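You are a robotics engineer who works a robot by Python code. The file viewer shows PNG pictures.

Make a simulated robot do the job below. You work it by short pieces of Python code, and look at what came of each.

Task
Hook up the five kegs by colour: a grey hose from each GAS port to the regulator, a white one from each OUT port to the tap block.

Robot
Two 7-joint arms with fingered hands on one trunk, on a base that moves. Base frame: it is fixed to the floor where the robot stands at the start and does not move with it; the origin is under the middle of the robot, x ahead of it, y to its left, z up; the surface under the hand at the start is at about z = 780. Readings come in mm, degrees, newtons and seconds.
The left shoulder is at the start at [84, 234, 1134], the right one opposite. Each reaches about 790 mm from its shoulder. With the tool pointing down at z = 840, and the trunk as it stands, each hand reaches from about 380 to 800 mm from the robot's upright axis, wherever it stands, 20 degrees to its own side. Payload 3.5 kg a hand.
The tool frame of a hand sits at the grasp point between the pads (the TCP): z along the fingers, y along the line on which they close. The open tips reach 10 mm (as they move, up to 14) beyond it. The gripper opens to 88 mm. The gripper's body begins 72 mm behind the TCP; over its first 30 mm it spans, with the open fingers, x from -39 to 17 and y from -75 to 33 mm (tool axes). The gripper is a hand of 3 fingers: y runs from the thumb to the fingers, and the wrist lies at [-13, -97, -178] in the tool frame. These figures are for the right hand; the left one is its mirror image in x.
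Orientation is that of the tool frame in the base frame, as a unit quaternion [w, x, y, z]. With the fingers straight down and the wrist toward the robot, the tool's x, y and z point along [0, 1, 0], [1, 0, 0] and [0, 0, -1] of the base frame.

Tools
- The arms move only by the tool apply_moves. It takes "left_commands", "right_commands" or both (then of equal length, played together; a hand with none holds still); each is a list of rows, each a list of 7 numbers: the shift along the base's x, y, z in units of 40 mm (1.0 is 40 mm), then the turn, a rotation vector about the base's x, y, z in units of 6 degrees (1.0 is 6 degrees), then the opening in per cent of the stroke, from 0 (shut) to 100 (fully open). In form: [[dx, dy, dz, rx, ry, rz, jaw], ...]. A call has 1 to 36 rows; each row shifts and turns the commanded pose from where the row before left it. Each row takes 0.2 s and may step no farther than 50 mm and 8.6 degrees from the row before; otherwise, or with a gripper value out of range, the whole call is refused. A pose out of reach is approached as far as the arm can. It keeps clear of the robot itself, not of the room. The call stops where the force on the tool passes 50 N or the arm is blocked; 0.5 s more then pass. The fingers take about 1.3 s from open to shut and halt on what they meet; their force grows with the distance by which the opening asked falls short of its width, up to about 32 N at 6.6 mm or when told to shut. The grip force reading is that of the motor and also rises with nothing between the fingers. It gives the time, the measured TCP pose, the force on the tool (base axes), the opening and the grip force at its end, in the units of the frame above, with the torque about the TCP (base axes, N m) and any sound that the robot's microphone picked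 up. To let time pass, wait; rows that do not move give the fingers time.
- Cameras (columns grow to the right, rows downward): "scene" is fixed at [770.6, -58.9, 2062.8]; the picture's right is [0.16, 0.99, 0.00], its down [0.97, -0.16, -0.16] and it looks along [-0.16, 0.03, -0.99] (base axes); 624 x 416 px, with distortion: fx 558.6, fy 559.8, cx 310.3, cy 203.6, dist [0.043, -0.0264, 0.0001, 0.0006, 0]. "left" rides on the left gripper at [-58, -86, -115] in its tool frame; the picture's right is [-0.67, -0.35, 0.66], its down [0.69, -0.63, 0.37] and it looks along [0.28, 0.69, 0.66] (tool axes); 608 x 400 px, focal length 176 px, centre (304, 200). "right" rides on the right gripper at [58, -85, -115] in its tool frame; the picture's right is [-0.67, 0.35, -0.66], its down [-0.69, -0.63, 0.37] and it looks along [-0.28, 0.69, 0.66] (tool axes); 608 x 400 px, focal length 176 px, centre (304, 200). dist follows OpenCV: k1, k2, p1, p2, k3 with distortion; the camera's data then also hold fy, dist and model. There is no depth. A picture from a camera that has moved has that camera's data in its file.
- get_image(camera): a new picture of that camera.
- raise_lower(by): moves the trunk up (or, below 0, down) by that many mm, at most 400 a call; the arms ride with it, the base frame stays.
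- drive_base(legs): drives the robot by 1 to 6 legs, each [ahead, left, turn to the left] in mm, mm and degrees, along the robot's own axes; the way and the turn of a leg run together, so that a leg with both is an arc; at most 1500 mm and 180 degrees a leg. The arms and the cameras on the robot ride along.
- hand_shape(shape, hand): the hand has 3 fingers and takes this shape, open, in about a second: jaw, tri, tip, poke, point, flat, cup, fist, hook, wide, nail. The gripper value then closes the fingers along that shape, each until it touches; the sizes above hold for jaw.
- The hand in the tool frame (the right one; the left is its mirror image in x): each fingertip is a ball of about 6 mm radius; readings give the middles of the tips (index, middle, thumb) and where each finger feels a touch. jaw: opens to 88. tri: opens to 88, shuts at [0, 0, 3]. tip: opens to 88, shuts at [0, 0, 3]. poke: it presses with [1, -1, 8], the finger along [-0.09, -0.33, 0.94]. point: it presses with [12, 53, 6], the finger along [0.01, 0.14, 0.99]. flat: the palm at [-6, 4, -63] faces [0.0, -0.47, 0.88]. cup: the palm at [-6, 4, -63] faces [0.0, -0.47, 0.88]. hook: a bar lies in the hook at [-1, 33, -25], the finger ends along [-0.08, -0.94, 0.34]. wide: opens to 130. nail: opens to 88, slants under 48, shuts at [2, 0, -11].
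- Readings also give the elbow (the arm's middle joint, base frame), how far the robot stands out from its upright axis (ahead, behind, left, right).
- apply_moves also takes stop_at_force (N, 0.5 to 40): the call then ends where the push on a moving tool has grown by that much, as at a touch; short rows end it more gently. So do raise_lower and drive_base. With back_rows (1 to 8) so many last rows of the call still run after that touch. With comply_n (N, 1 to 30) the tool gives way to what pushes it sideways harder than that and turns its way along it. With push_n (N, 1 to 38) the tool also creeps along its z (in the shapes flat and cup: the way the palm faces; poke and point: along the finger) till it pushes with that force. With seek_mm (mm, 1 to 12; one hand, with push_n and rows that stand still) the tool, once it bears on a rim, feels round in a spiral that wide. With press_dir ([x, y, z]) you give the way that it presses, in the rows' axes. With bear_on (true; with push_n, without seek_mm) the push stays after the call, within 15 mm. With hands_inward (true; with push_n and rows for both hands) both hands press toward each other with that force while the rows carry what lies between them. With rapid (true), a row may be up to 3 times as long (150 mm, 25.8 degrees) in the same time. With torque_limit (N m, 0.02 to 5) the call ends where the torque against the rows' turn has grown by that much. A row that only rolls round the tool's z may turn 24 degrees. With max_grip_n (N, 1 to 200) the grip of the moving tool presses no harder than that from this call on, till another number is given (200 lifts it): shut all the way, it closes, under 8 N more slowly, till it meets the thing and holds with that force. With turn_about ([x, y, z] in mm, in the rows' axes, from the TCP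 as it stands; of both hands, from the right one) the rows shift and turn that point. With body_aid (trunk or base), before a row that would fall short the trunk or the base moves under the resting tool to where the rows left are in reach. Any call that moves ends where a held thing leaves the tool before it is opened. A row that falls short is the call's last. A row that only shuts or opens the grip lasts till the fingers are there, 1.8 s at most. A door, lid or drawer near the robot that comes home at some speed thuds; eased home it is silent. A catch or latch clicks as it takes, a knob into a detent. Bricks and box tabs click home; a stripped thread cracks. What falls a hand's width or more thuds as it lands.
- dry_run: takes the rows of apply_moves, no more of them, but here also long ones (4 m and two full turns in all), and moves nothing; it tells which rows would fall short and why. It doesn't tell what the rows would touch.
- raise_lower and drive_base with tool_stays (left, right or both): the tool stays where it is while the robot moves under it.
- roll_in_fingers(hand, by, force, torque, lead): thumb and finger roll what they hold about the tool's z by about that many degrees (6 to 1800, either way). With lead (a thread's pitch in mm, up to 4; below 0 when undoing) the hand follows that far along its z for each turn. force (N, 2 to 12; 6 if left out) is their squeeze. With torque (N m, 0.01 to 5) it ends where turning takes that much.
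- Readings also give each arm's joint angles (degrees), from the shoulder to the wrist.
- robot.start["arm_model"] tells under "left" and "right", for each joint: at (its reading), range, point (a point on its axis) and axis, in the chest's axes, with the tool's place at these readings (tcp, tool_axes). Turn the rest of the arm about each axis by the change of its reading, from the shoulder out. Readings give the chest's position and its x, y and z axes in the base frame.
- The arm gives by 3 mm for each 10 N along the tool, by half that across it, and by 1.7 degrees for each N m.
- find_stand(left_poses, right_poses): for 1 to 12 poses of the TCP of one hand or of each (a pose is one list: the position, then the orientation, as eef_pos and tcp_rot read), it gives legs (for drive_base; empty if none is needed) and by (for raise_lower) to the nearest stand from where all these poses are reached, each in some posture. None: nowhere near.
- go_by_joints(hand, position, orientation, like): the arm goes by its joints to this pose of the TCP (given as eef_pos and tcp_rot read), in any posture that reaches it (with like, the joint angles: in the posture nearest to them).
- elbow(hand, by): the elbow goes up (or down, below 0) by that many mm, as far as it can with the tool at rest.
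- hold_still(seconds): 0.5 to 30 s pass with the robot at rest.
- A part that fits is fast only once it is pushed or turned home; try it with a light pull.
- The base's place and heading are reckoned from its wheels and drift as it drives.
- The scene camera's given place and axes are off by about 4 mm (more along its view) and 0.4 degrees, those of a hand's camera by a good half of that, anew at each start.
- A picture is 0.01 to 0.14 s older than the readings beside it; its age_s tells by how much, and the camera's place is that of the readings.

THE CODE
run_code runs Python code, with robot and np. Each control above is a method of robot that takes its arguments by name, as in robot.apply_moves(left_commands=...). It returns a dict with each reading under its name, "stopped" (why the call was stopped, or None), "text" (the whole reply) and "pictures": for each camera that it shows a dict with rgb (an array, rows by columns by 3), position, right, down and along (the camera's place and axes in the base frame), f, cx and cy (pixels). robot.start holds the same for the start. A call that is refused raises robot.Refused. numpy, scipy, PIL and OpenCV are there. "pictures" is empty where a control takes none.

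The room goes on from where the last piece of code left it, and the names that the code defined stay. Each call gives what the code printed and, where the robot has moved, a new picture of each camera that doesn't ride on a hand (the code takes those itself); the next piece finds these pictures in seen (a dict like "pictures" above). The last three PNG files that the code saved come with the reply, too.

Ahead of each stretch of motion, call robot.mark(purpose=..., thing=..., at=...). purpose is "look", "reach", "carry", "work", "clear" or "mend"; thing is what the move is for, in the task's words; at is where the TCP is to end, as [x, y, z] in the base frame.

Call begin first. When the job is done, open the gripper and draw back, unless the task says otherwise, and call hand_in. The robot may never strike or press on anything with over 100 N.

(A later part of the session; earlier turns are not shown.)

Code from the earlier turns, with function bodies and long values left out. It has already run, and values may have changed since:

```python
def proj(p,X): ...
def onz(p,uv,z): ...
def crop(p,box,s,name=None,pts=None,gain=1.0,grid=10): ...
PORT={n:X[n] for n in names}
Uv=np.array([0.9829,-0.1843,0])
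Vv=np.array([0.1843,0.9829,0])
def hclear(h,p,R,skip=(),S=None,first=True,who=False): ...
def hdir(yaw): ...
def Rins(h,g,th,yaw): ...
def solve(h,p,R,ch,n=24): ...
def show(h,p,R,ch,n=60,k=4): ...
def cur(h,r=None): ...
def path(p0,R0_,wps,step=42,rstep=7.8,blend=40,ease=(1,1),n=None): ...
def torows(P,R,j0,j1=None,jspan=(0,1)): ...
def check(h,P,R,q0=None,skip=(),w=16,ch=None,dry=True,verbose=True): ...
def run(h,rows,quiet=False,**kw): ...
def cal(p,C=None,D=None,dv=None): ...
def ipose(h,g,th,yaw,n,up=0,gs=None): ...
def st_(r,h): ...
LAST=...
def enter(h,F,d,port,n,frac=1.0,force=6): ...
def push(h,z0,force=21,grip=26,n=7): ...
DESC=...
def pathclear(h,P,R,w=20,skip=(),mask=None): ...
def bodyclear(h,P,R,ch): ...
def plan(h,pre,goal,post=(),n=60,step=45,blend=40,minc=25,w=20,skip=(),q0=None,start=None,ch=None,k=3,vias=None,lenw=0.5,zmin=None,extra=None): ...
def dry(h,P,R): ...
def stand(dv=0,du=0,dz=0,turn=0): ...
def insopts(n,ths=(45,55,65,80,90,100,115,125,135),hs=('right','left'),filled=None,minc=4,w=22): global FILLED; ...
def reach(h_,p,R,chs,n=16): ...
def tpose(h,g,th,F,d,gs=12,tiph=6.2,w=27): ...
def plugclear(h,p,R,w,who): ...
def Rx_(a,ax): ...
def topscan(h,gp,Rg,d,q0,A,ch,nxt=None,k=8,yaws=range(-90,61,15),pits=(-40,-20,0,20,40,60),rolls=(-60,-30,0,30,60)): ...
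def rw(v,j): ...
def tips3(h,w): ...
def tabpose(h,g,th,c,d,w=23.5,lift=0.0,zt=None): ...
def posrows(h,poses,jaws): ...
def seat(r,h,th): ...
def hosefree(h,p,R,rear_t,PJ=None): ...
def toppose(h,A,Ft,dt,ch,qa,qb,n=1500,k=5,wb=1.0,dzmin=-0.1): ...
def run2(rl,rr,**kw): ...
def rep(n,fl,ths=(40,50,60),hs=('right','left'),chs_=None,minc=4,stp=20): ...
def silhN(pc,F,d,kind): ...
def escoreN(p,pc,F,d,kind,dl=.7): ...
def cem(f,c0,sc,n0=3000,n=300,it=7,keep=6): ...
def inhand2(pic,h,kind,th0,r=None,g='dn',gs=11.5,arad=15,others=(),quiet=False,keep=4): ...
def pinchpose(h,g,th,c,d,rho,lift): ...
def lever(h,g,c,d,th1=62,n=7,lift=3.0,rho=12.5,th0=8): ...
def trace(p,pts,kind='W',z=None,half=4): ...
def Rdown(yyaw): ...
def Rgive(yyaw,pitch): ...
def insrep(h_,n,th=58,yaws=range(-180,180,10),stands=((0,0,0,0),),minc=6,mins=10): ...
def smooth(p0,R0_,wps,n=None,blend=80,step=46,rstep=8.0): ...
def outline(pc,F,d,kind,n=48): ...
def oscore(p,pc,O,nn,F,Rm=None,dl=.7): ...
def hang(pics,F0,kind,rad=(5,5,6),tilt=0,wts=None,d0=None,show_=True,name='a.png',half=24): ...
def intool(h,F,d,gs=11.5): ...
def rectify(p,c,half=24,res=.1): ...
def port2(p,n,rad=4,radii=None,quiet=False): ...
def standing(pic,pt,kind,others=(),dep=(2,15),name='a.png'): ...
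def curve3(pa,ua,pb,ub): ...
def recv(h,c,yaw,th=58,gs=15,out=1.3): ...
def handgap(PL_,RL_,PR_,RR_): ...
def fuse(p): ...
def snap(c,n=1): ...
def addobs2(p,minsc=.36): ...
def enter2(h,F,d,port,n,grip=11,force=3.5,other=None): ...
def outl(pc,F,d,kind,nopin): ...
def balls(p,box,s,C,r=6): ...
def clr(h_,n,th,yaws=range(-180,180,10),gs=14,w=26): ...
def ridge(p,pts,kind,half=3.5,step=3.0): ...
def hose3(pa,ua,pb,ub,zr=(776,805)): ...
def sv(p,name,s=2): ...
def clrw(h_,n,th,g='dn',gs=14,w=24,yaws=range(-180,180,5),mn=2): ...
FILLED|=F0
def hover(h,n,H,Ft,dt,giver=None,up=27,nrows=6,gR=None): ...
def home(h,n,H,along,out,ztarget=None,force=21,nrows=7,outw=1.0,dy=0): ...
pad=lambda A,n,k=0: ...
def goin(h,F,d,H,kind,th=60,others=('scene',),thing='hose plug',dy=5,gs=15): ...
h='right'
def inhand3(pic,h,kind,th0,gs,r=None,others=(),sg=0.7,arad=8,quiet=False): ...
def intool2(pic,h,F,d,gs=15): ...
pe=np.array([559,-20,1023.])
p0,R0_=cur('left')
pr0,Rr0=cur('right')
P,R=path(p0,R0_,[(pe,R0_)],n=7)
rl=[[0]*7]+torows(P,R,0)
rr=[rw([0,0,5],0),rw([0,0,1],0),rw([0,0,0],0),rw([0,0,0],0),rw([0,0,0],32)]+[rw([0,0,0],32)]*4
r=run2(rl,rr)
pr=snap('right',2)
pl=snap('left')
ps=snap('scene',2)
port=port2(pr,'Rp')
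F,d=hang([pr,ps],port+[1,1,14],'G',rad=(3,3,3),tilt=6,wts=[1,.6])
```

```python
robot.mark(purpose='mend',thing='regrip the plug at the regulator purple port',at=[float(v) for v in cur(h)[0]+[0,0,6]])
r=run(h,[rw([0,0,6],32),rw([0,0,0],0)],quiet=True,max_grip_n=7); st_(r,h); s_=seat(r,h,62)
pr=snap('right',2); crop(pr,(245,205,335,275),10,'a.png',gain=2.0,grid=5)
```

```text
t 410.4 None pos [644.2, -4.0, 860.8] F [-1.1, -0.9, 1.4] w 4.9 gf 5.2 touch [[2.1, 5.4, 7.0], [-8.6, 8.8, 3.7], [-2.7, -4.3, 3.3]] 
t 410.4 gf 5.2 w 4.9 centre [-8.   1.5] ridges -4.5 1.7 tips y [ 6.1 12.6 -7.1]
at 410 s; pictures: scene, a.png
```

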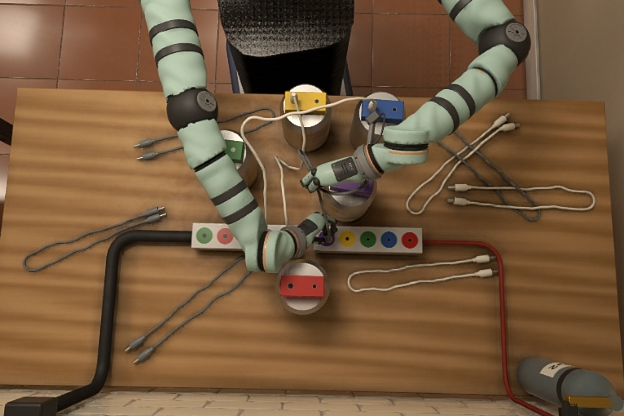

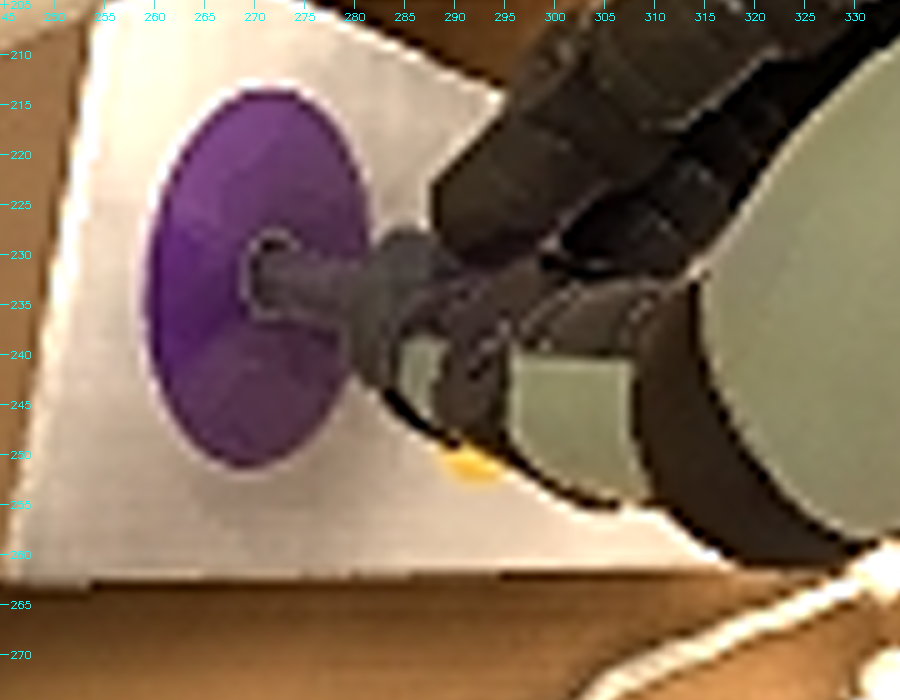

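```python
v=np.array([647.6,-3.6,860.5])-cur(h)[0]; print(v)
r=run(h,[rw([0,0,0],30),rw(v,30)],quiet=True); st_(r,h)
pr=snap('right',2); ps=snap('scene',2); port=port2(pr,'Rp'); F,d=hang([pr,ps],port+[1,1,14],'G',rad=(3,3,3),tilt=6,wts=[1,.6]); print('tip-port',(F+15.5*d-port).round(1)); intool2(pr,h,F,d,15); crop(pr,(245,205,335,275),10,'b.png',gain=2.0,grid=5); print(r['right_fingertips'])
```

```text
[ 3.4  0.4 -0.3]
t 412.4 None pos [648.2, -4.7, 861.3] F [0.1, -1.1, 0.5] w 24.8 gf 0.1 touch None 
port Rp off [-0.6 -1.4] radii [ 4.3 17.9] score 0.35
front [647.1   0.7 843.3] d [-0.09, 0.01, -1.0] scores [0.32, 0.35]
tip-port [ 0.8  2.3 -2.5]
plug in tool: along 15.6 out 2.3 y 3.0 theta 60.3
[[4.9, 18.6, 4.5], [-9.2, 18.8, 3.9], [-0.2, -19.9, 2.6]]
at 412 s; pictures: scene, a.png, b.png
```

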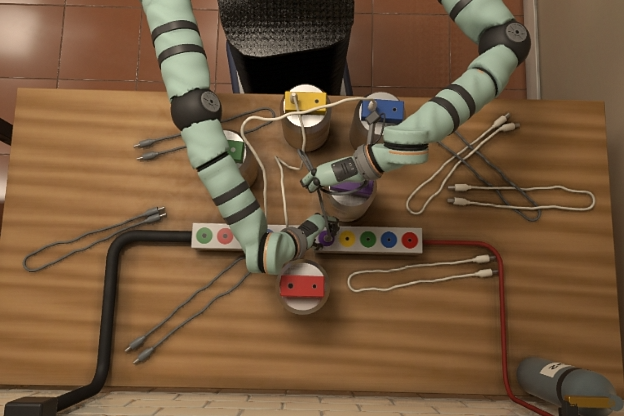

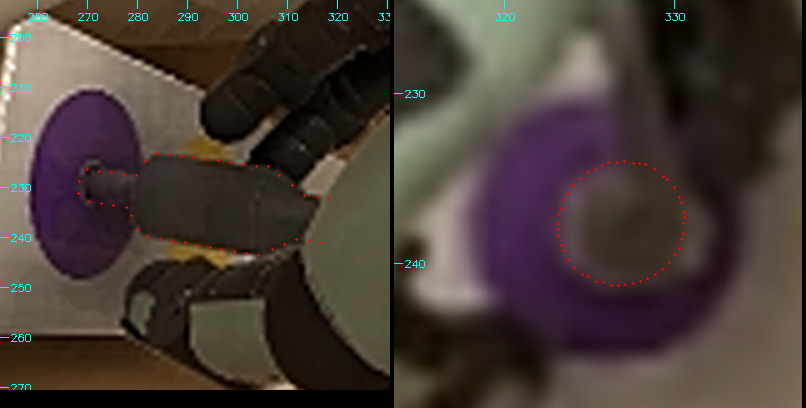

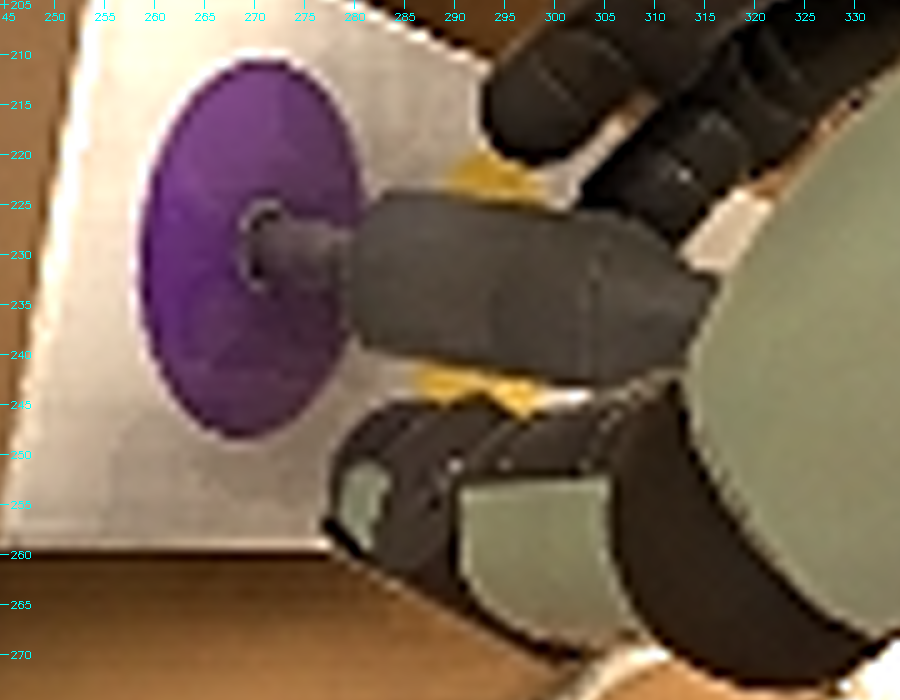

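```python
r=run(h,[rw(2.2*hdir(45)+0.5*hdir(135),30),rw([0,0,0],0)],quiet=True,max_grip_n=7); st_(r,h); s_=seat(r,h,62)
pr=snap('right',2); crop(pr,(245,205,335,275),10,'a.png',gain=2.0,grid=5)
```

```text
t 414.2 None pos [649.6, -2.0, 860.9] F [-1.6, 0.1, 0.6] w 8.9 gf 5.8 touch [[3.0, 8.0, 4.6], [-5.1, 7.4, 1.7], [-0.1, -8.3, 1.6]] 
t 414.2 gf 5.8 w 8.9 centre [-2.2 -0. ] ridges -6.0 1.0 tips y [ 10.4   9.8 -12.8]
at 414 s; pictures: scene, a.png
```

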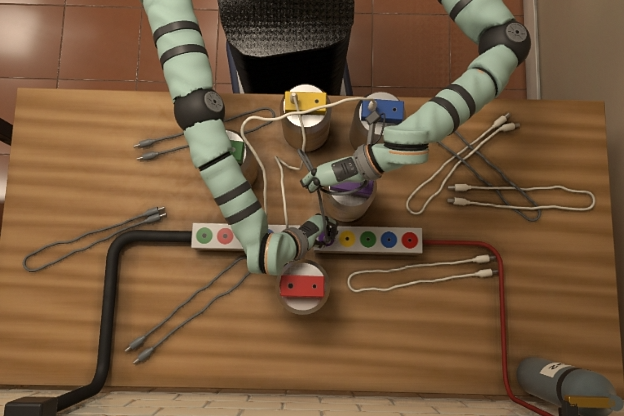

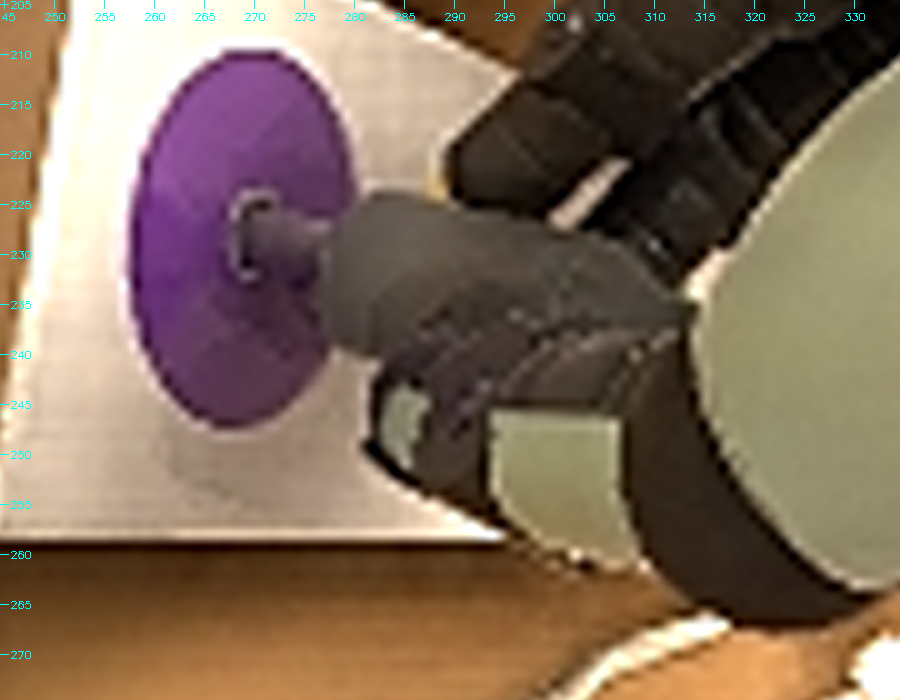

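```python
robot.mark(purpose='work',thing='push the plug into '+DESC['Rp'],at=[644,-3,850])
r=run(h,[rw([-2.5,-0.3,-0.7],0),rw([-2.5,-0.3,-0.8],0)],quiet=True); st_(r,h); seat(r,h,62)
r=run(h,[rw([0,0,-2.5],0)]*4,quiet=True,stop_at_force=4.5); st_(r,h); seat(r,h,62)
pr=snap('right',2); crop(pr,(245,205,335,275),10,'a.png',gain=2.0,grid=5)
```

```text
t 415.7 None pos [644.1, -4.1, 858.9] F [0.4, -0.8, 2.5] w 9.4 gf 7.0 touch [[1.5, 6.2, 5.4], [-7.0, 6.6, 2.0], [-0.9, -6.4, 1.3]] 
t 415.7 gf 7.0 w 9.4 centre [-4.4 -0.3] ridges -6.3 1.2 tips y [  9.    9.9 -12.5]
t 417.3 stopped in row 4 (right hand): the force on the tool changed by as much as was asked; the commanded pose now lies on the row's line, as far along as the tool got pos [644.0, -3.3, 853.6] F [-0.2, 0.6, 2.1] w 9.4 gf 7.0 touch [[2.3, 5.8, 4.8], [-7.3, 6.9, 1.4], [-1.0, -7.1, 2.1]] 
t 417.3 gf 7.0 w 9.4 centre [-4.2 -0.3] ridges -6.3 1.2 tips y [  9.    9.9 -12.5]
at 417 s; pictures: scene, a.png
```

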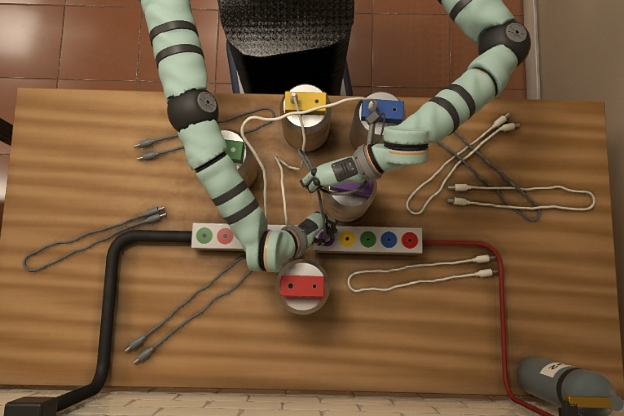

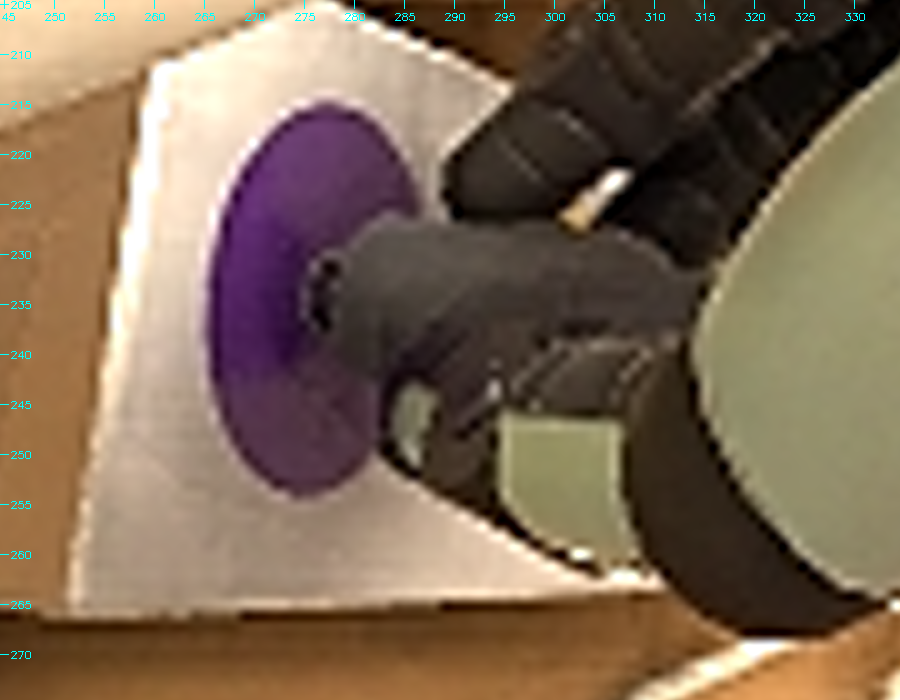

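```python
def shoulder(h,n,H,up,outw=1.2,op=21,dy=0,th=63):
    p0,R0_=cur(h); v=np.array([0,0,up])+outw*hdir(H)+dy*R0_[:,1]
    robot.mark(purpose='work',thing='push the plug home into '+DESC[n],at=[float(x) for x in p0+v-[0,0,11]])
    r=run(h,[rw([0,0,0],op),rw(v/2,op),rw(v/2,op),rw([0,0,0],0)],quiet=True,max_grip_n=18); st_(r,h); s_=seat(r,h,th); print('TCP over port %.1f'%(r[h+'_eef_pos'][2]-PORT[n][2]))
    return s_ is not None and r[h+'_grip_width']>5.5 and -5.6<s_[0]<1.5
def push(h,n,nrows=7,force=21):
    z1=cur(h)[0][2]; r=run(h,[rw([0,0,-2.5],0)]*nrows,quiet=True,stop_at_force=force); st_(r,h); print('went %.1f'%(z1-r[h+'_eef_pos'][2]),'TCP over port %.1f'%(r[h+'_eef_pos'][2]-PORT[n][2])); return r
ok=shoulder(h,'Rp',45,11)
if ok: r=push(h,'Rp',6)
pr=snap('right',2); crop(pr,(245,205,335,275),10,'a.png',gain=2.0,grid=5)
```

```text
t 420.0 None pos [645.1, -0.2, 864.4] F [-0.4, -0.2, 2.1] w 3.9 gf 12.5 touch [[3.6, 5.6, 5.5], [-6.1, 1.5, 4.7], [0.8, -9.1, 4.4]] 
t 420.0 gf 12.5 w 3.9 centre [-0.6 -1.6] ridges -6.8 1.0 tips y [ 10.3   5.2 -13.8]
TCP over port 34.1
at 420 s; pictures: scene, a.png
```

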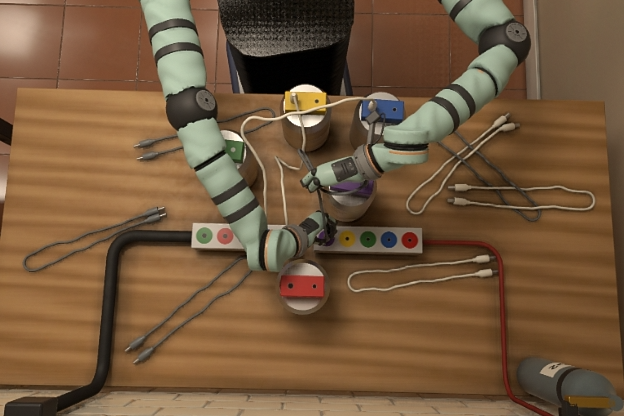

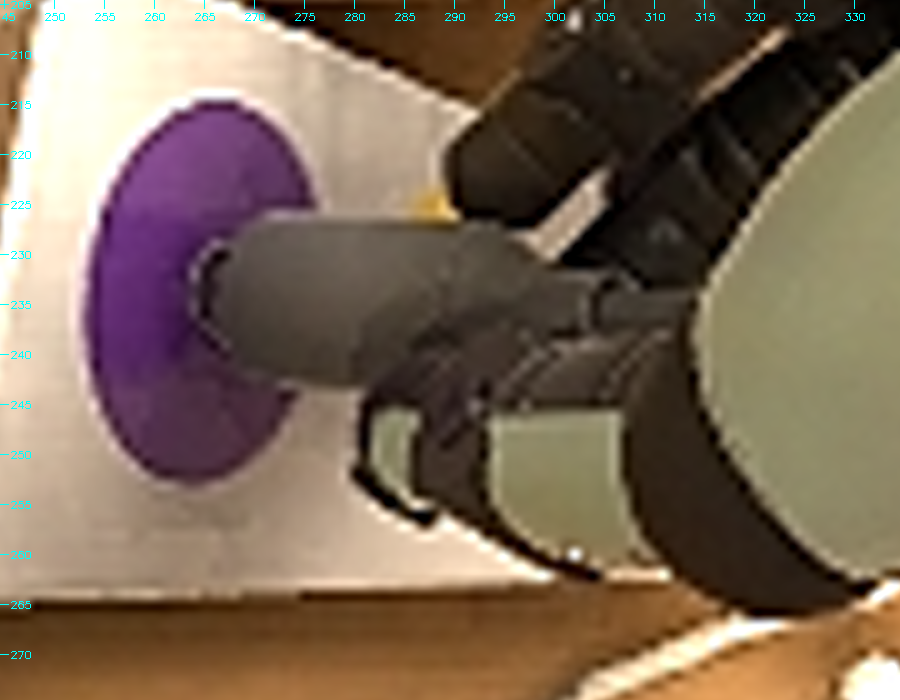

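```python
r=push(h,'Rp',6)
pr=snap('right',2); crop(pr,(245,205,335,275),10,'a.png',gain=2.0,grid=5)
```

```text
t 421.7 None pos [643.9, -1.9, 855.8] F [2.5, -1.2, 15.1] w 2.7 gf 17.7 touch [[7.9, 3.7, 7.2], [-7.7, 5.2, 2.7], [-1.9, -6.1, 3.0]] snap
went 8.6 TCP over port 25.5
at 422 s; pictures: scene, a.png
```

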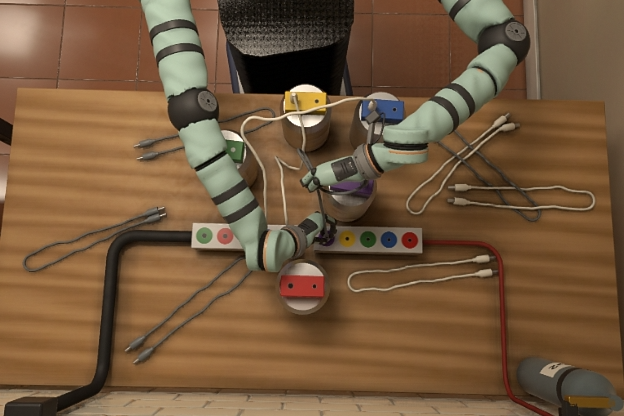

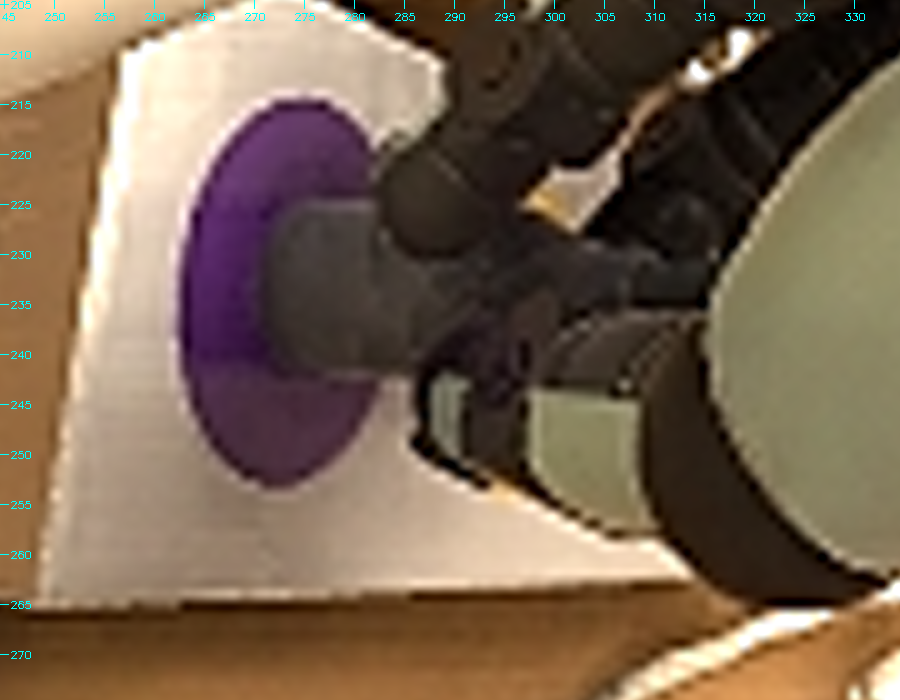

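```python
FILLED.add('Rp'); ps=snap('scene',3); pc=cal(ps)
crop(ps,(480,0,624,120),7,'a.png',gain=1.4)
for uv in ((527,90),(527,20),(540,90)):
    X=onz(pc,uv,0); print(uv,X.round(),'v',round(X@Vv))
for uv in ((604,101),(622,390)):
    X=onz(pc,uv,781); print('table corner',X.round(),'v',round(X@Vv),'u',round(X@Uv))
print(LAST['stands out'])
for s in [(200,30,0,0),(250,30,0,0),(300,30,0,0),(250,30,-40,0),(250,30,40,0),(200,30,0,10),(150,30,0,15),(250,20,0,10)]:
    ch_=stand(*s)
    for y in (-135,-120):
        print(s,y,end=' '); show('right',*ipose('right','dn',58,y,'Ry',gs=15),ch_,k=2)
```

```text
(527, 90) [127. 898.   0.] v 906
(527, 20) [-153.  961.    0.] v 917
(540, 90) [135. 947.   0.] v 955
table corner [427. 707. 781.] v 773 u 290
table corner [1071.  580.  781.] v 767 u 946
[724.0, 231.0, 441.0, 299.0]
(200, 30, 0, 0) -135    [ 113.    8. -143.   50.  142.  -95.  116.] score 4 elbow [ 439.   49. 1160.]
   [ 113.    8. -143.   50.  -95.   95. -122.] score 4 elbow [ 438.   50. 1161.]
(200, 30, 0, 0) -120    [ 118.   12. -140.   66.  126.  -83.  112.] score 6 elbow [ 438.   37. 1192.]
   [ 117.   13. -139.   66. -103.   83. -116.] score 6 elbow [ 439.   34. 1191.]
(250, 30, 0, 0) -135    [ 111.   22. -130.   63. -115.   99. -117.] score 5 elbow [ 460.   32. 1172.]
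   [ 110.   22. -129.   63.  126. -100.  124.] score 4 elbow [ 460.   30. 1171.]
(250, 30, 0, 0) -120    [ 118.   21. -140.   76. -108.   80. -110.] score 7 elbow [ 451.   45. 1210.]
   [ 116.   24. -134.   76.  114.  -86.  117.] score 6 elbow [ 455.   28. 1201.]
(300, 30, 0, 0) -135    [ 114.   28. -136.   72. -111.   91. -112.] score 11 elbow [ 466.   54. 1195.]
   [ 115.   26. -139.   72.  125.  -88.  121.] score 8 elbow [ 465.   62. 1199.]
(300, 30, 0, 0) -120    [ 114.   33. -132.   84. -125.   87. -111.] score 6 elbow [ 463.   27. 1206.]
   [ 111.   36. -127.   84.  104.  -91.  121.] score 5 elbow [ 463.   14. 1197.]
(250, 30, -40, 0) -135    [ 124.   22. -139.   72. -102.   93. -114.] score 8 elbow [ 462.   45. 1185.]
   [ 119.   28. -127.   73.  127. -104.  128.] score 2 elbow [ 469.   14. 1167.]
(250, 30, -40, 0) -120    [ 125.   28. -134.   84. -115.   88. -112.] score 5 elbow [ 460.   19. 1198.]
   [ 130.   23. -143.   84.  121.  -78.  115.] score 4 elbow [ 452.   49. 1212.]
(250, 30, 40, 0) -135    [ 104.   13. -139.   51. -103.   91. -118.] score 8 elbow [ 444.   62. 1176.]
   [ 104.   12. -141.   51.  133.  -90.  115.] score 6 elbow [ 443.   65. 1178.]
(250, 30, 40, 0) -120    [ 108.   17. -138.   66. -111.   80. -112.] score 8 elbow [ 445.   47. 1205.]
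   [ 103.   22. -128.   66.  108.  -89.  116.] score 5 elbow [ 448.   22. 1190.]
(200, 30, 0, 10) -135    [ 114.   26. -138.   70.  133.  -95.  127.] score 9 elbow [ 482.   32. 1195.]
   [ 116.   24. -143.   70.  136.  -91.  125.] score 4 elbow [ 478.   45. 1200.]
(200, 30, 0, 10) -120    [ 116.   31. -135.   82. -116.   89. -108.] score 6 elbow [ 482.   14. 1210.]
   [ 111.   35. -126.   82.  113.  -97.  128.] score 4 elbow [ 488.  -10. 1193.]
(150, 30, 0, 15) -135    [ 112.   27. -136.   67. -105.   99. -111.] score 7 elbow [ 488.   17. 1187.]
   [ 114.  -19.  142.   67. -139.  -71.   74.] score 4 elbow [ 387.  178. 1129.]
(150, 30, 0, 15) -120    [ 118.   26. -143.   79. -104.   84. -106.] score 4 elbow [ 479.   25. 1216.]
   [ 105.   37. -117.   79. -136.  109. -117.] score -1 elbow [ 500.  -40. 1170.]
(250, 20, 0, 10) -135    [ 113.   35. -136.   77. -112.   94. -108.] score 11 elbow [ 486.   36. 1201.]
   [ 114.  -19.  140.   76. -138.  -57.   59.] score 4 elbow [ 398.  248. 1130.]
(250, 20, 0, 10) -120    [ 118.   35. -143.   87. -113.   80. -103.] score 4 elbow [ 478.   44. 1228.]
   [ 102.   47. -114.   88. -144.  107. -119.] score -1 elbow [ 485.  -30. 1171.]
at 422 s; pictures: a.png
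```

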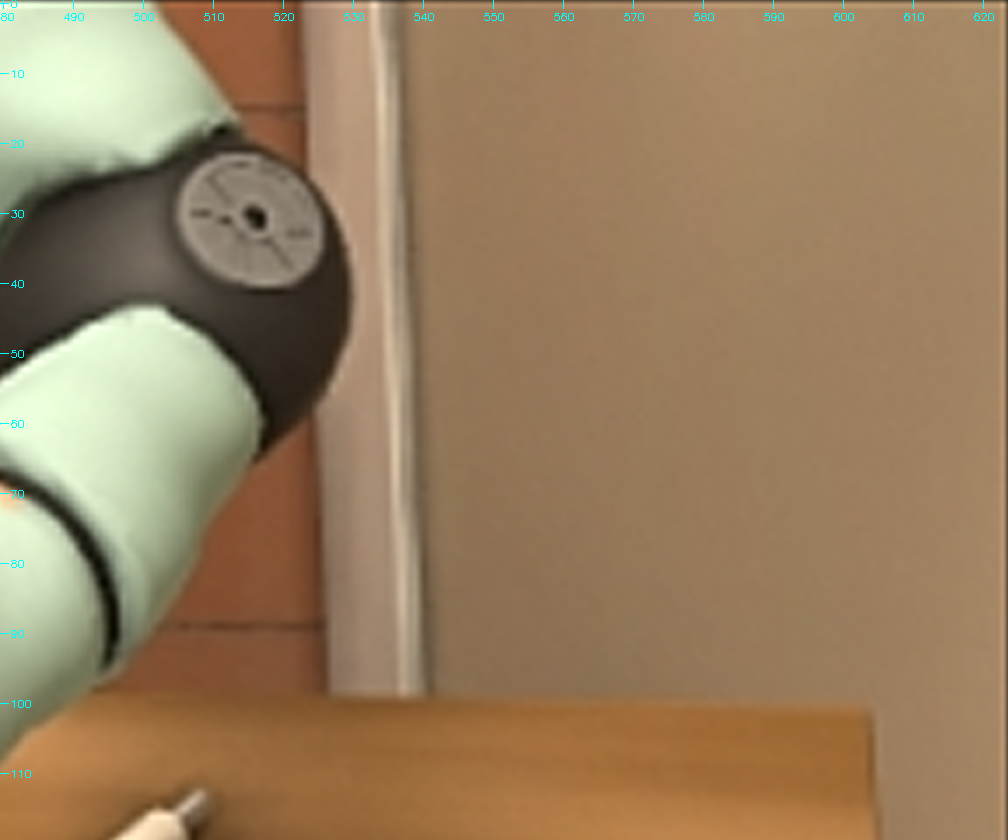

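```python
for th in (58,65,72):
    print(th,clrw('left','Ry',th,g='up',gs=16))
for s in [(0,0,-30,0),(0,0,20,0),(-100,0,0,0),(120,0,0,0)]:
    ch_=stand(*s)
    for y in (-135,-120):
        print(s,y,end=' '); show('left',*ipose('left','up',66,y,'Ry',gs=15),ch_,k=2)
for n in ('Rg','Rb','Rr'):
    print(n,'left dn',clrw('left',n,60,mn=6))
```

```text
58 -180:4plugRp -175:6plugRp -170:9plugRp -165:12plugRp -160:16plugRp -155:18plugRp -150:22plugRp -145:22reg -140:17kegp -135:10kegp -130:4kegp
65 -175:4plugRp -170:7plugRp -165:10plugRp -160:13plugRp -155:16plugRp -150:16kegp -145:9kegp -140:3kegp
72 -175:2plugRp -170:5plugRp -165:8plugRp -160:11plugRp -155:9kegp -150:2kegp 110:3plugRp
(0, 0, -30, 0) -135    [ 102.   33. -112.   47.  -26.   50.  129.] score 30 elbow [ 396.  274. 1107.]
   [ 92.  35. -85.  47. -60.  57. 140.] score 26 elbow [ 392.  292. 1069.]
(0, 0, -30, 0) -120    [ 82.  39. -65.  64. 110. -53.  24.] score 21 elbow [ 376.  328. 1033.]
   [ 106.   39. -115.   64.  -29.   28.  156.] score 16 elbow [ 391.  297. 1134.]
(0, 0, 20, 0) -135    [ 84.  16. -71.  13. 147. -71. -22.] score 11 elbow [ 369.  208. 1076.]
   [ 83.  15. -54.  13. 131. -73. -20.] score 11 elbow [ 369.  207. 1075.]
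(0, 0, 20, 0) -120    [  98.   29. -122.   48.   -9.   32.  138.] score 21 elbow [ 379.  260. 1144.]
   [ 82.  32. -80.  49. 128. -44.   5.] score 21 elbow [ 366.  293. 1084.]
(-100, 0, 0, 0) -135   none
(-100, 0, 0, 0) -120    [ 88.  42. -96.  47. -45.  46. 141.] score 21 elbow [ 350.  236. 1101.]
   [  91.   42. -102.   47.  -37.   45.  139.] score 21 elbow [ 352.  232. 1109.]
(120, 0, 0, 0) -135    [  95.   14. -101.   31.  -42.   50.  140.] score 29 elbow [ 402.  302. 1088.]
   [ 88.  13. -72.  31. 132. -57.  -3.] score 29 elbow [ 398.  309. 1062.]
(120, 0, 0, 0) -120    [ 77.  17. -53.  52.  89. -57.  32.] score 21 elbow [ 389.  347. 1020.]
   [ 111.   14. -137.   51.   17.   24.  140.] score 10 elbow [ 402.  289. 1158.]
Rg left dn -165:12kegr -160:20reg -155:20reg -150:20reg -145:20reg -140:20reg -135:20reg -130:20reg -125:20reg -120:20reg -115:20reg -110:20reg -105:20reg -100:19kegp -95:17kegp -90:16kegp -85:15kegp -80:14kegp -75:14kegp -70:13kegp -65:10kegp -60:6kegp 115:8kegp 120:13kegp 125:18kegp 130:8kegr
Rb left dn -180:20reg -175:20reg -170:20reg -165:20reg -160:20reg -155:20reg -150:20reg -145:20reg -140:20reg -135:20reg -130:20reg -125:20reg -120:20reg -115:20reg -110:20reg -105:20reg -100:20reg -95:20reg -90:20reg -85:20reg -80:20reg -75:20reg -70:20reg -65:20reg -60:20reg -55:20reg -50:20reg -45:20reg -40:20reg -35:20reg -30:20reg -25:20reg -20:20reg -15:20reg -10:20reg -5:20kegp 0:20reg 5:20reg 10:20reg 15:20reg 20:20reg 25:20reg 30:20kegp 35:15kegp 120:10kegp 125:17kegp 130:20kegr 135:12kegr 160:11kegr 165:12kegr 170:15kegr 175:20reg
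Rr left dn -180:20reg -175:20reg -170:20reg -165:20reg -160:20reg -155:20reg -150:20reg -145:20reg -140:20reg -135:20reg -130:20reg -125:20reg -120:20reg -115:20reg -110:20reg -105:20reg -100:20reg -95:20reg -90:20reg -85:20reg -80:20reg -75:20reg -70:20reg -65:20reg -60:20reg -55:20reg -50:20reg -45:20reg -40:20reg -35:20reg -30:20reg -25:20reg -20:20reg -15:20reg -10:20reg -5:20reg 0:20reg 5:20reg 10:20reg 15:20reg 20:20reg 25:20reg 30:20reg 35:20reg 40:20reg 45:20reg 50:20reg 55:8kegp 115:10kegp 120:18kegp 125:20reg 130:20reg 135:20reg 140:20reg 145:20reg 150:20reg 155:20reg 160:20reg 165:20reg 170:20reg 175:20reg
at 422 s; pictures: none, as the robot has not moved
```

```python
crop(ps,(340,95,620,305),4,'a.png',gain=1.15)
```

```text
at 422 s; pictures: a.png
```

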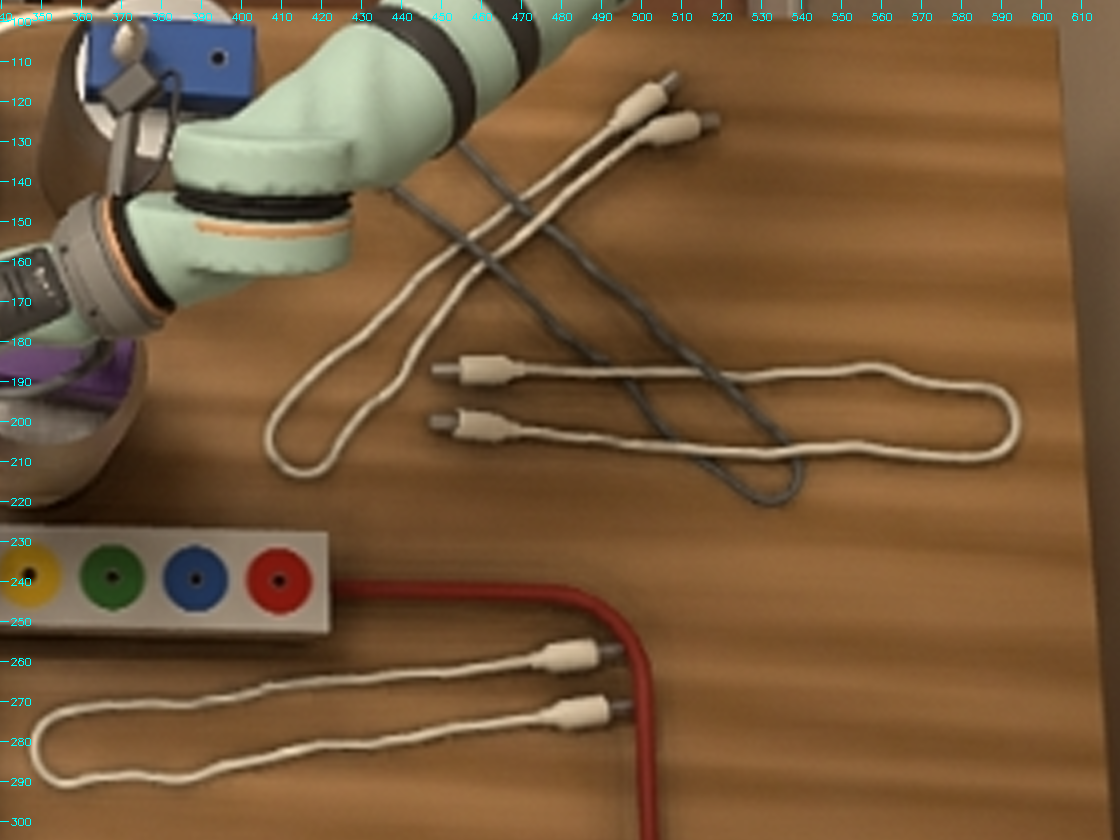

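```python
W5n,_=trace(ps,[(471,187),(480,187),(500,187.5),(508,187.5),(530,188.5),(540,188),(550,187.5),(558,186.5),(565,188),(572,190.5),(582,191),(590,193)])
W5f,_=trace(ps,[(470,202),(480,203),(490,204.5),(500,205.5),(520,207.5),(530,208),(545,207),(555,206.5),(565,207.5),(575,209),(587,208.5)])
W4f,_=trace(ps,[(499,129),(490,136),(482,143),(468,156),(456,165),(448,175),(441,186),(436,193),(430,198),(425,205),(421,211)])
W4n,_=trace(ps,[(494,126),(486,133),(477,140),(463,151),(450,160),(442,167),(434,175),(426,181),(418,187),(411,195),(407,203)])
W3n,_=trace(ps,[(472,260),(455,262),(440,263.5),(425,264.5),(410,266),(398,269),(385,271),(372,270.5),(360,271.5)])
W3f,_=trace(ps,[(474,274),(455,277),(440,279.5),(425,280.5),(410,283),(398,286),(385,289),(372,289),(360,290.5)])
def arc(C): return np.r_[0,np.cumsum(np.linalg.norm(np.diff(C[:,:2],axis=0),axis=1))]
def at_s(C,s,w=15):
    a=arc(C); f=lambda s:np.array([np.interp(s,a,C[:,k]) for k in range(3)]); t=f(s-w)-f(s+w); return f(s),np.degrees(np.arctan2(t[1],t[0]))
for nm,C in (('W5n',W5n),('W5f',W5f),('W4f',W4f),('W4n',W4n),('W3n',W3n),('W3f',W3f)):
    for s in (175,200,225):
        p,yw=at_s(C,s); o=[]
        psi=(yw-90+180)%360-180; psi=psi if -100<psi<80 else (psi+360)%360-180
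        for dz in (-32,-75,-110):
            so=solve('left',np.array([p[0],p[1],776.]),Rdown(psi),stand(0,0,dz,0),20); o.append(None if so is None else round(so[1][0]))
        print(nm,s,p.round(),'to plug %.0f psi %.0f'%(yw,psi),o)
```

```text
W5n 175 [609. 526. 784.] to plug -96 psi -6 [30, 30, 30]
W5n 200 [610. 551. 784.] to plug -104 psi -14 [30, 30, 30]
W5n 225 [621. 573. 784.] to plug -114 psi -24 [None, 26, 30]
W5f 175 [652. 514. 784.] to plug -96 psi -6 [30, 29, 30]
W5f 200 [656. 539. 784.] to plug -104 psi -14 [None, 30, 30]
W5f 225 [663. 563. 784.] to plug -106 psi -16 [None, None, 30]
W4f 175 [549. 302. 784.] to plug 137 psi 47 [7, 7, 7]
W4f 200 [567. 285. 784.] to plug 134 psi 44 [6, 6, 6]
W4f 225 [583. 265. 784.] to plug 124 psi 34 [6, 6, 6]
W4n 175 [529. 285. 784.] to plug 125 psi 35 [1, 1, 1]
W4n 200 [543. 264. 784.] to plug 121 psi 31 [-4, -4, -4]
W4n 225 [556. 242. 784.] to plug 120 psi 30 [-8, -8, -8]
W3n 175 [737. 146. 784.] to plug 91 psi 1 [14, 17, 17]
W3n 200 [737. 121. 784.] to plug 85 psi -5 [10, 12, 12]
W3n 225 [732.  96. 784.] to plug 82 psi -8 [2, 5, 5]
W3f 175 [774. 143. 784.] to plug 95 psi 5 [None, 3, 14]
W3f 200 [776. 118. 784.] to plug 89 psi -1 [None, 2, 10]
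W3f 225 [772.  94. 784.] to plug 79 psi -11 [None, 1, 9]
at 422 s; pictures: none, as the robot has not moved
```

```python
h='right'; p0,R0_=cur(h); wait_=np.array([590,-95,1070.])
robot.mark(purpose='clear',thing='grey hose of the purple keg',at=[float(v) for v in wait_])
r=run(h,[rw([0,0,4.5],30),rw([0,0,0],30),rw([0,0,0],30)],quiet=True); st_(r,h)
p0,R0_=cur(h); P,R=path(p0,R0_,[(p0-16*hdir(45)+[3,-3,32],R0_),(np.array([622,-45,975.]),R0_),(wait_,Rins(h,'dn',60,40))],step=32,blend=25); check(h,P,R,w=26,skip=('Rp',))
rr=torows(P,R,30,34)
pl0,Rl0=cur('left'); Pl,Rl_=path(pl0,Rl0,[(pl0+[-15,25,85],Rl0)],n=5)
rl=[[0]*7]*2+[rw([0,0,0],100)]*6+torows(Pl,Rl_,100)
r=run2(rl,rr); st_(r,'left'); st_(r,'right')
pl=snap('left'); pr=snap('right'); sv(pl,'a.png'); sv(pr,'b.png')
```

```text
t 422.9 None pos [643.3, -2.4, 852.7] F [-0.4, -0.5, 0.0] w 26.3 gf 0.1 touch None 
rows 10 hand clear (10.2, 'kegr', [-26.0, -62.0, -109.0]) at 0 | sim err 0 margin 25 arm clear 35@0 minJ6 79 end [ 134.   54. -122.   71.  -24.   79.   32.] elbow [ 333. -337. 1264.]
  dry: every row is in reach
t 426.5 None pos [549.2, 7.2, 1106.6] F [-0.6, -0.4, 0.3] w 80.6 gf 0.1 touch None 
t 426.5 None pos [590.9, -94.0, 1070.7] F [-0.1, -1.0, -0.6] w 30.1 gf 0.1 touch None
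at 427 s; pictures: scene, a.png, b.png
```

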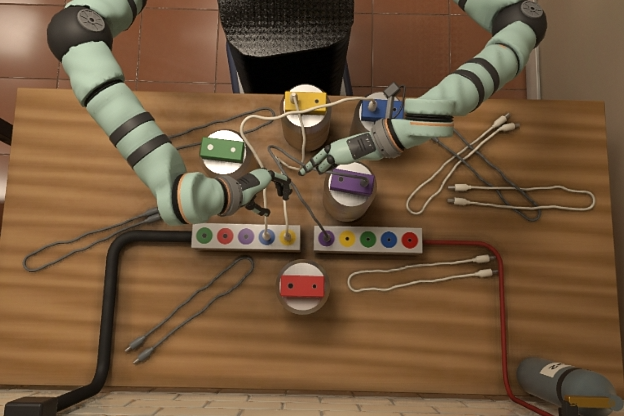

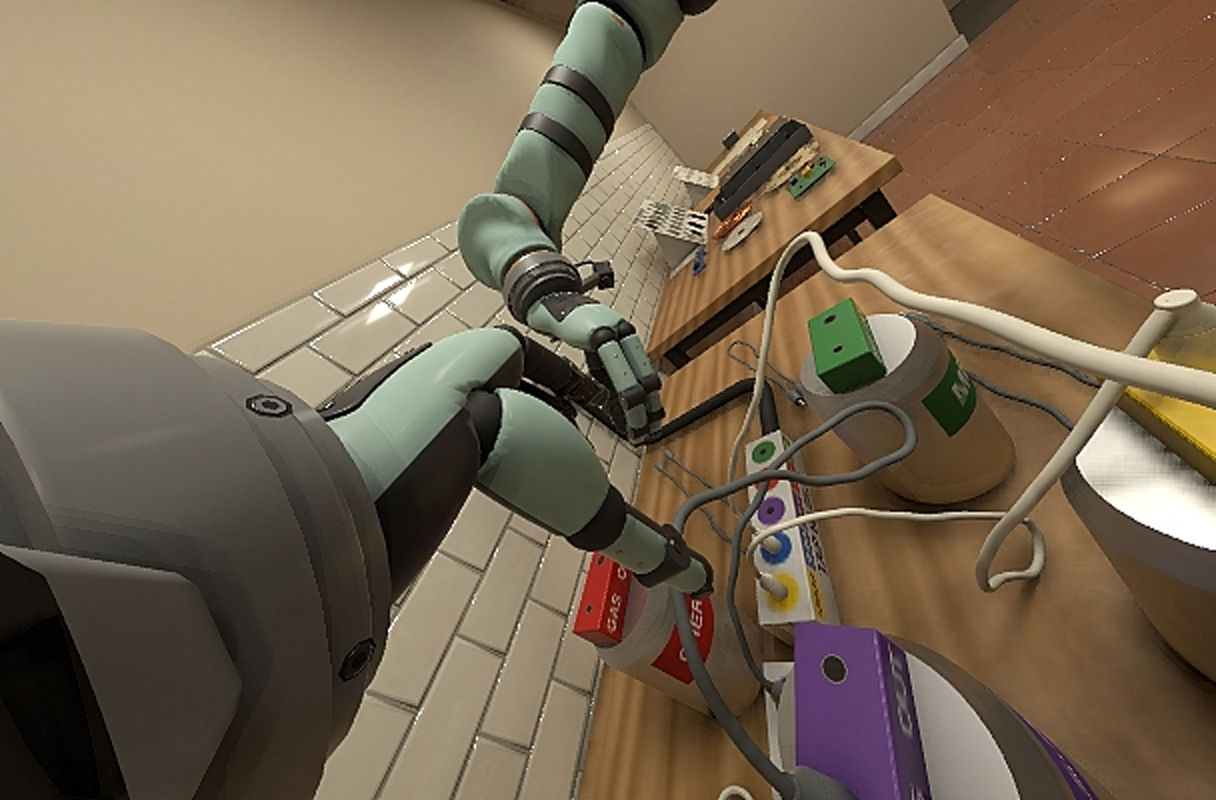

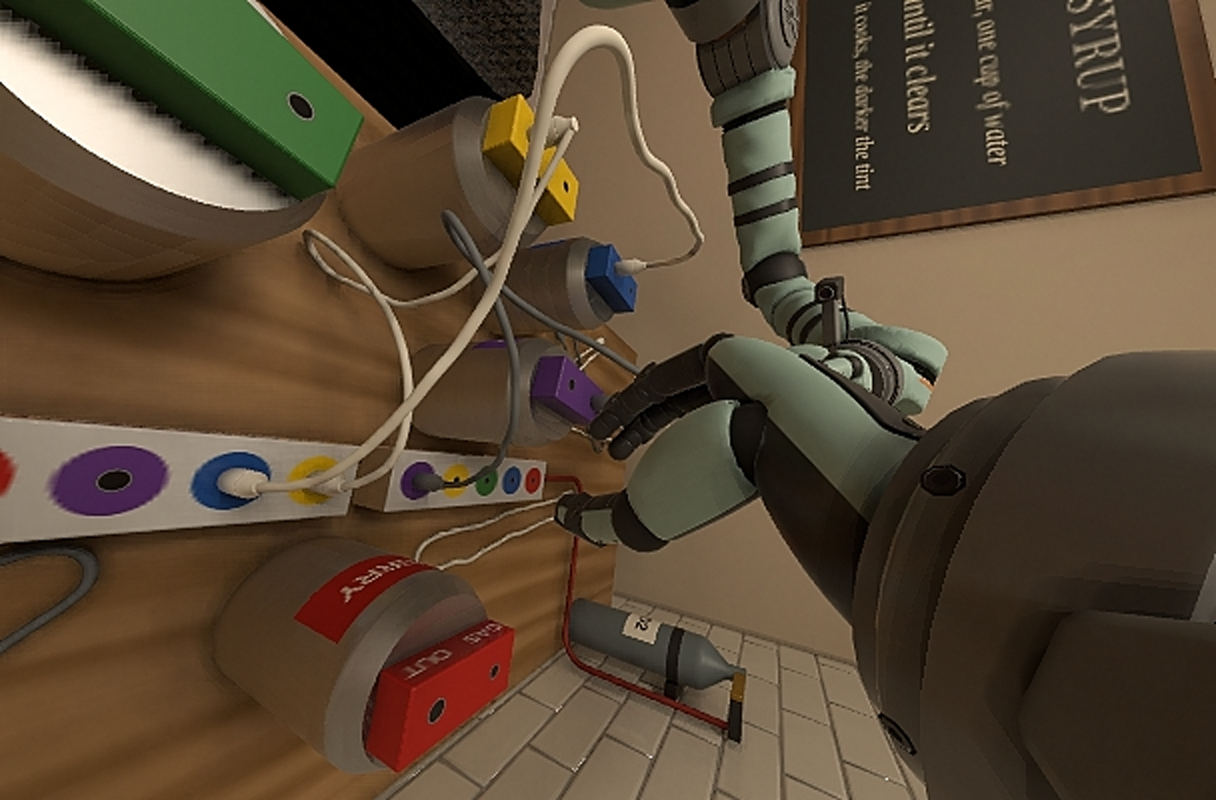

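```python
h='left'; pin,yw=at_s(W5n,192,w=20); psi=yw+90; print(pin,psi)
Rp_=Rdown(psi); gp=pin+Rp_@np.array([1.8,0,0]); gp[2]=775.5; pre_=gp+[0,0,32]
p0,R0_=cur(h)
P,R=plan(h,[(p0+[-10,40,35],R0_)],[(pre_+[-10,-25,90],Rp_),(pre_,Rp_)],[(gp,Rp_)],n=40,minc=40,k=3,zmin=1000)
print(P.round().astype(int).tolist()); check(h,P,R,w=40)
```

```text
[609.8 543.1 783.6] -10.397852047164847
  cand 0 score 15 rows 17 margin 24/35 arm 132 viol 0 dq 7 j6 46 err 0 [62, 78, -62, 54, 129, -48, -19]
  cand 1 score 15 rows 17 margin 18/36 arm 132 viol 0 dq 7 j6 47 err 0 [61, 77, -60, 54, 127, -49, -19]
  cand 9 score 15 rows 17 margin 26/35 arm 132 viol 0 dq 8 j6 40 err 0 [62, 77, -62, 54, 128, -48, -19]
[[549, 7, 1107], [546, 20, 1118], [542, 51, 1131], [545, 93, 1118], [550, 131, 1098], [555, 170, 1078], [560, 209, 1058], [565, 247, 1038], [570, 286, 1018], [575, 324, 998], [580, 363, 978], [585, 402, 959], [590, 440, 939], [595, 479, 919], [600, 513, 892], [605, 532, 854], [608, 541, 822], [610, 545, 808]]
rows 17 hand clear (32.9, 'table', [-2.0, -30.0, -16.0]) at 17 | sim err 0 margin 24 arm clear 143@0 minJ6 48 end [ 62.  78. -62.  54. 129. -48. -20.] elbow [ 251.  494. 1057.]
  dry: every row is in reach
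at 429 s; pictures: scene
```

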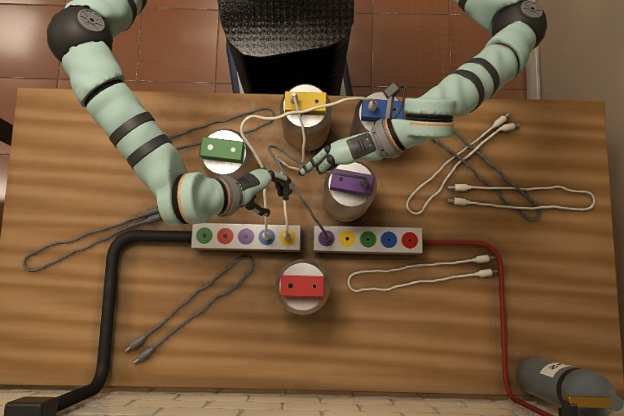

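```python
robot.mark(purpose='reach',thing='white hose for the purple keg',at=[float(v) for v in gp])
r=run(h,torows(P,R,100,24,(0.3,0.8)),quiet=True); st_(r,h)
pl=snap('left',2); ps=snap('scene',2); pr=snap('right',2)
crop(pl,(200,130,420,330),5,'a.png',pts=proj(cal(pl),np.concatenate([W5n,W5f,pin[None]])),gain=1.3); crop(ps,(230,90,400,260),6,'b.png',gain=1.1); sv(pr,'c.png')
```

```text
t 434.0 None pos [610.2, 544.9, 808.0] F [0.3, -0.6, -0.1] w 21.6 gf 0.1 touch None
at 434 s; pictures: scene, a.png, b.png, c.png
```

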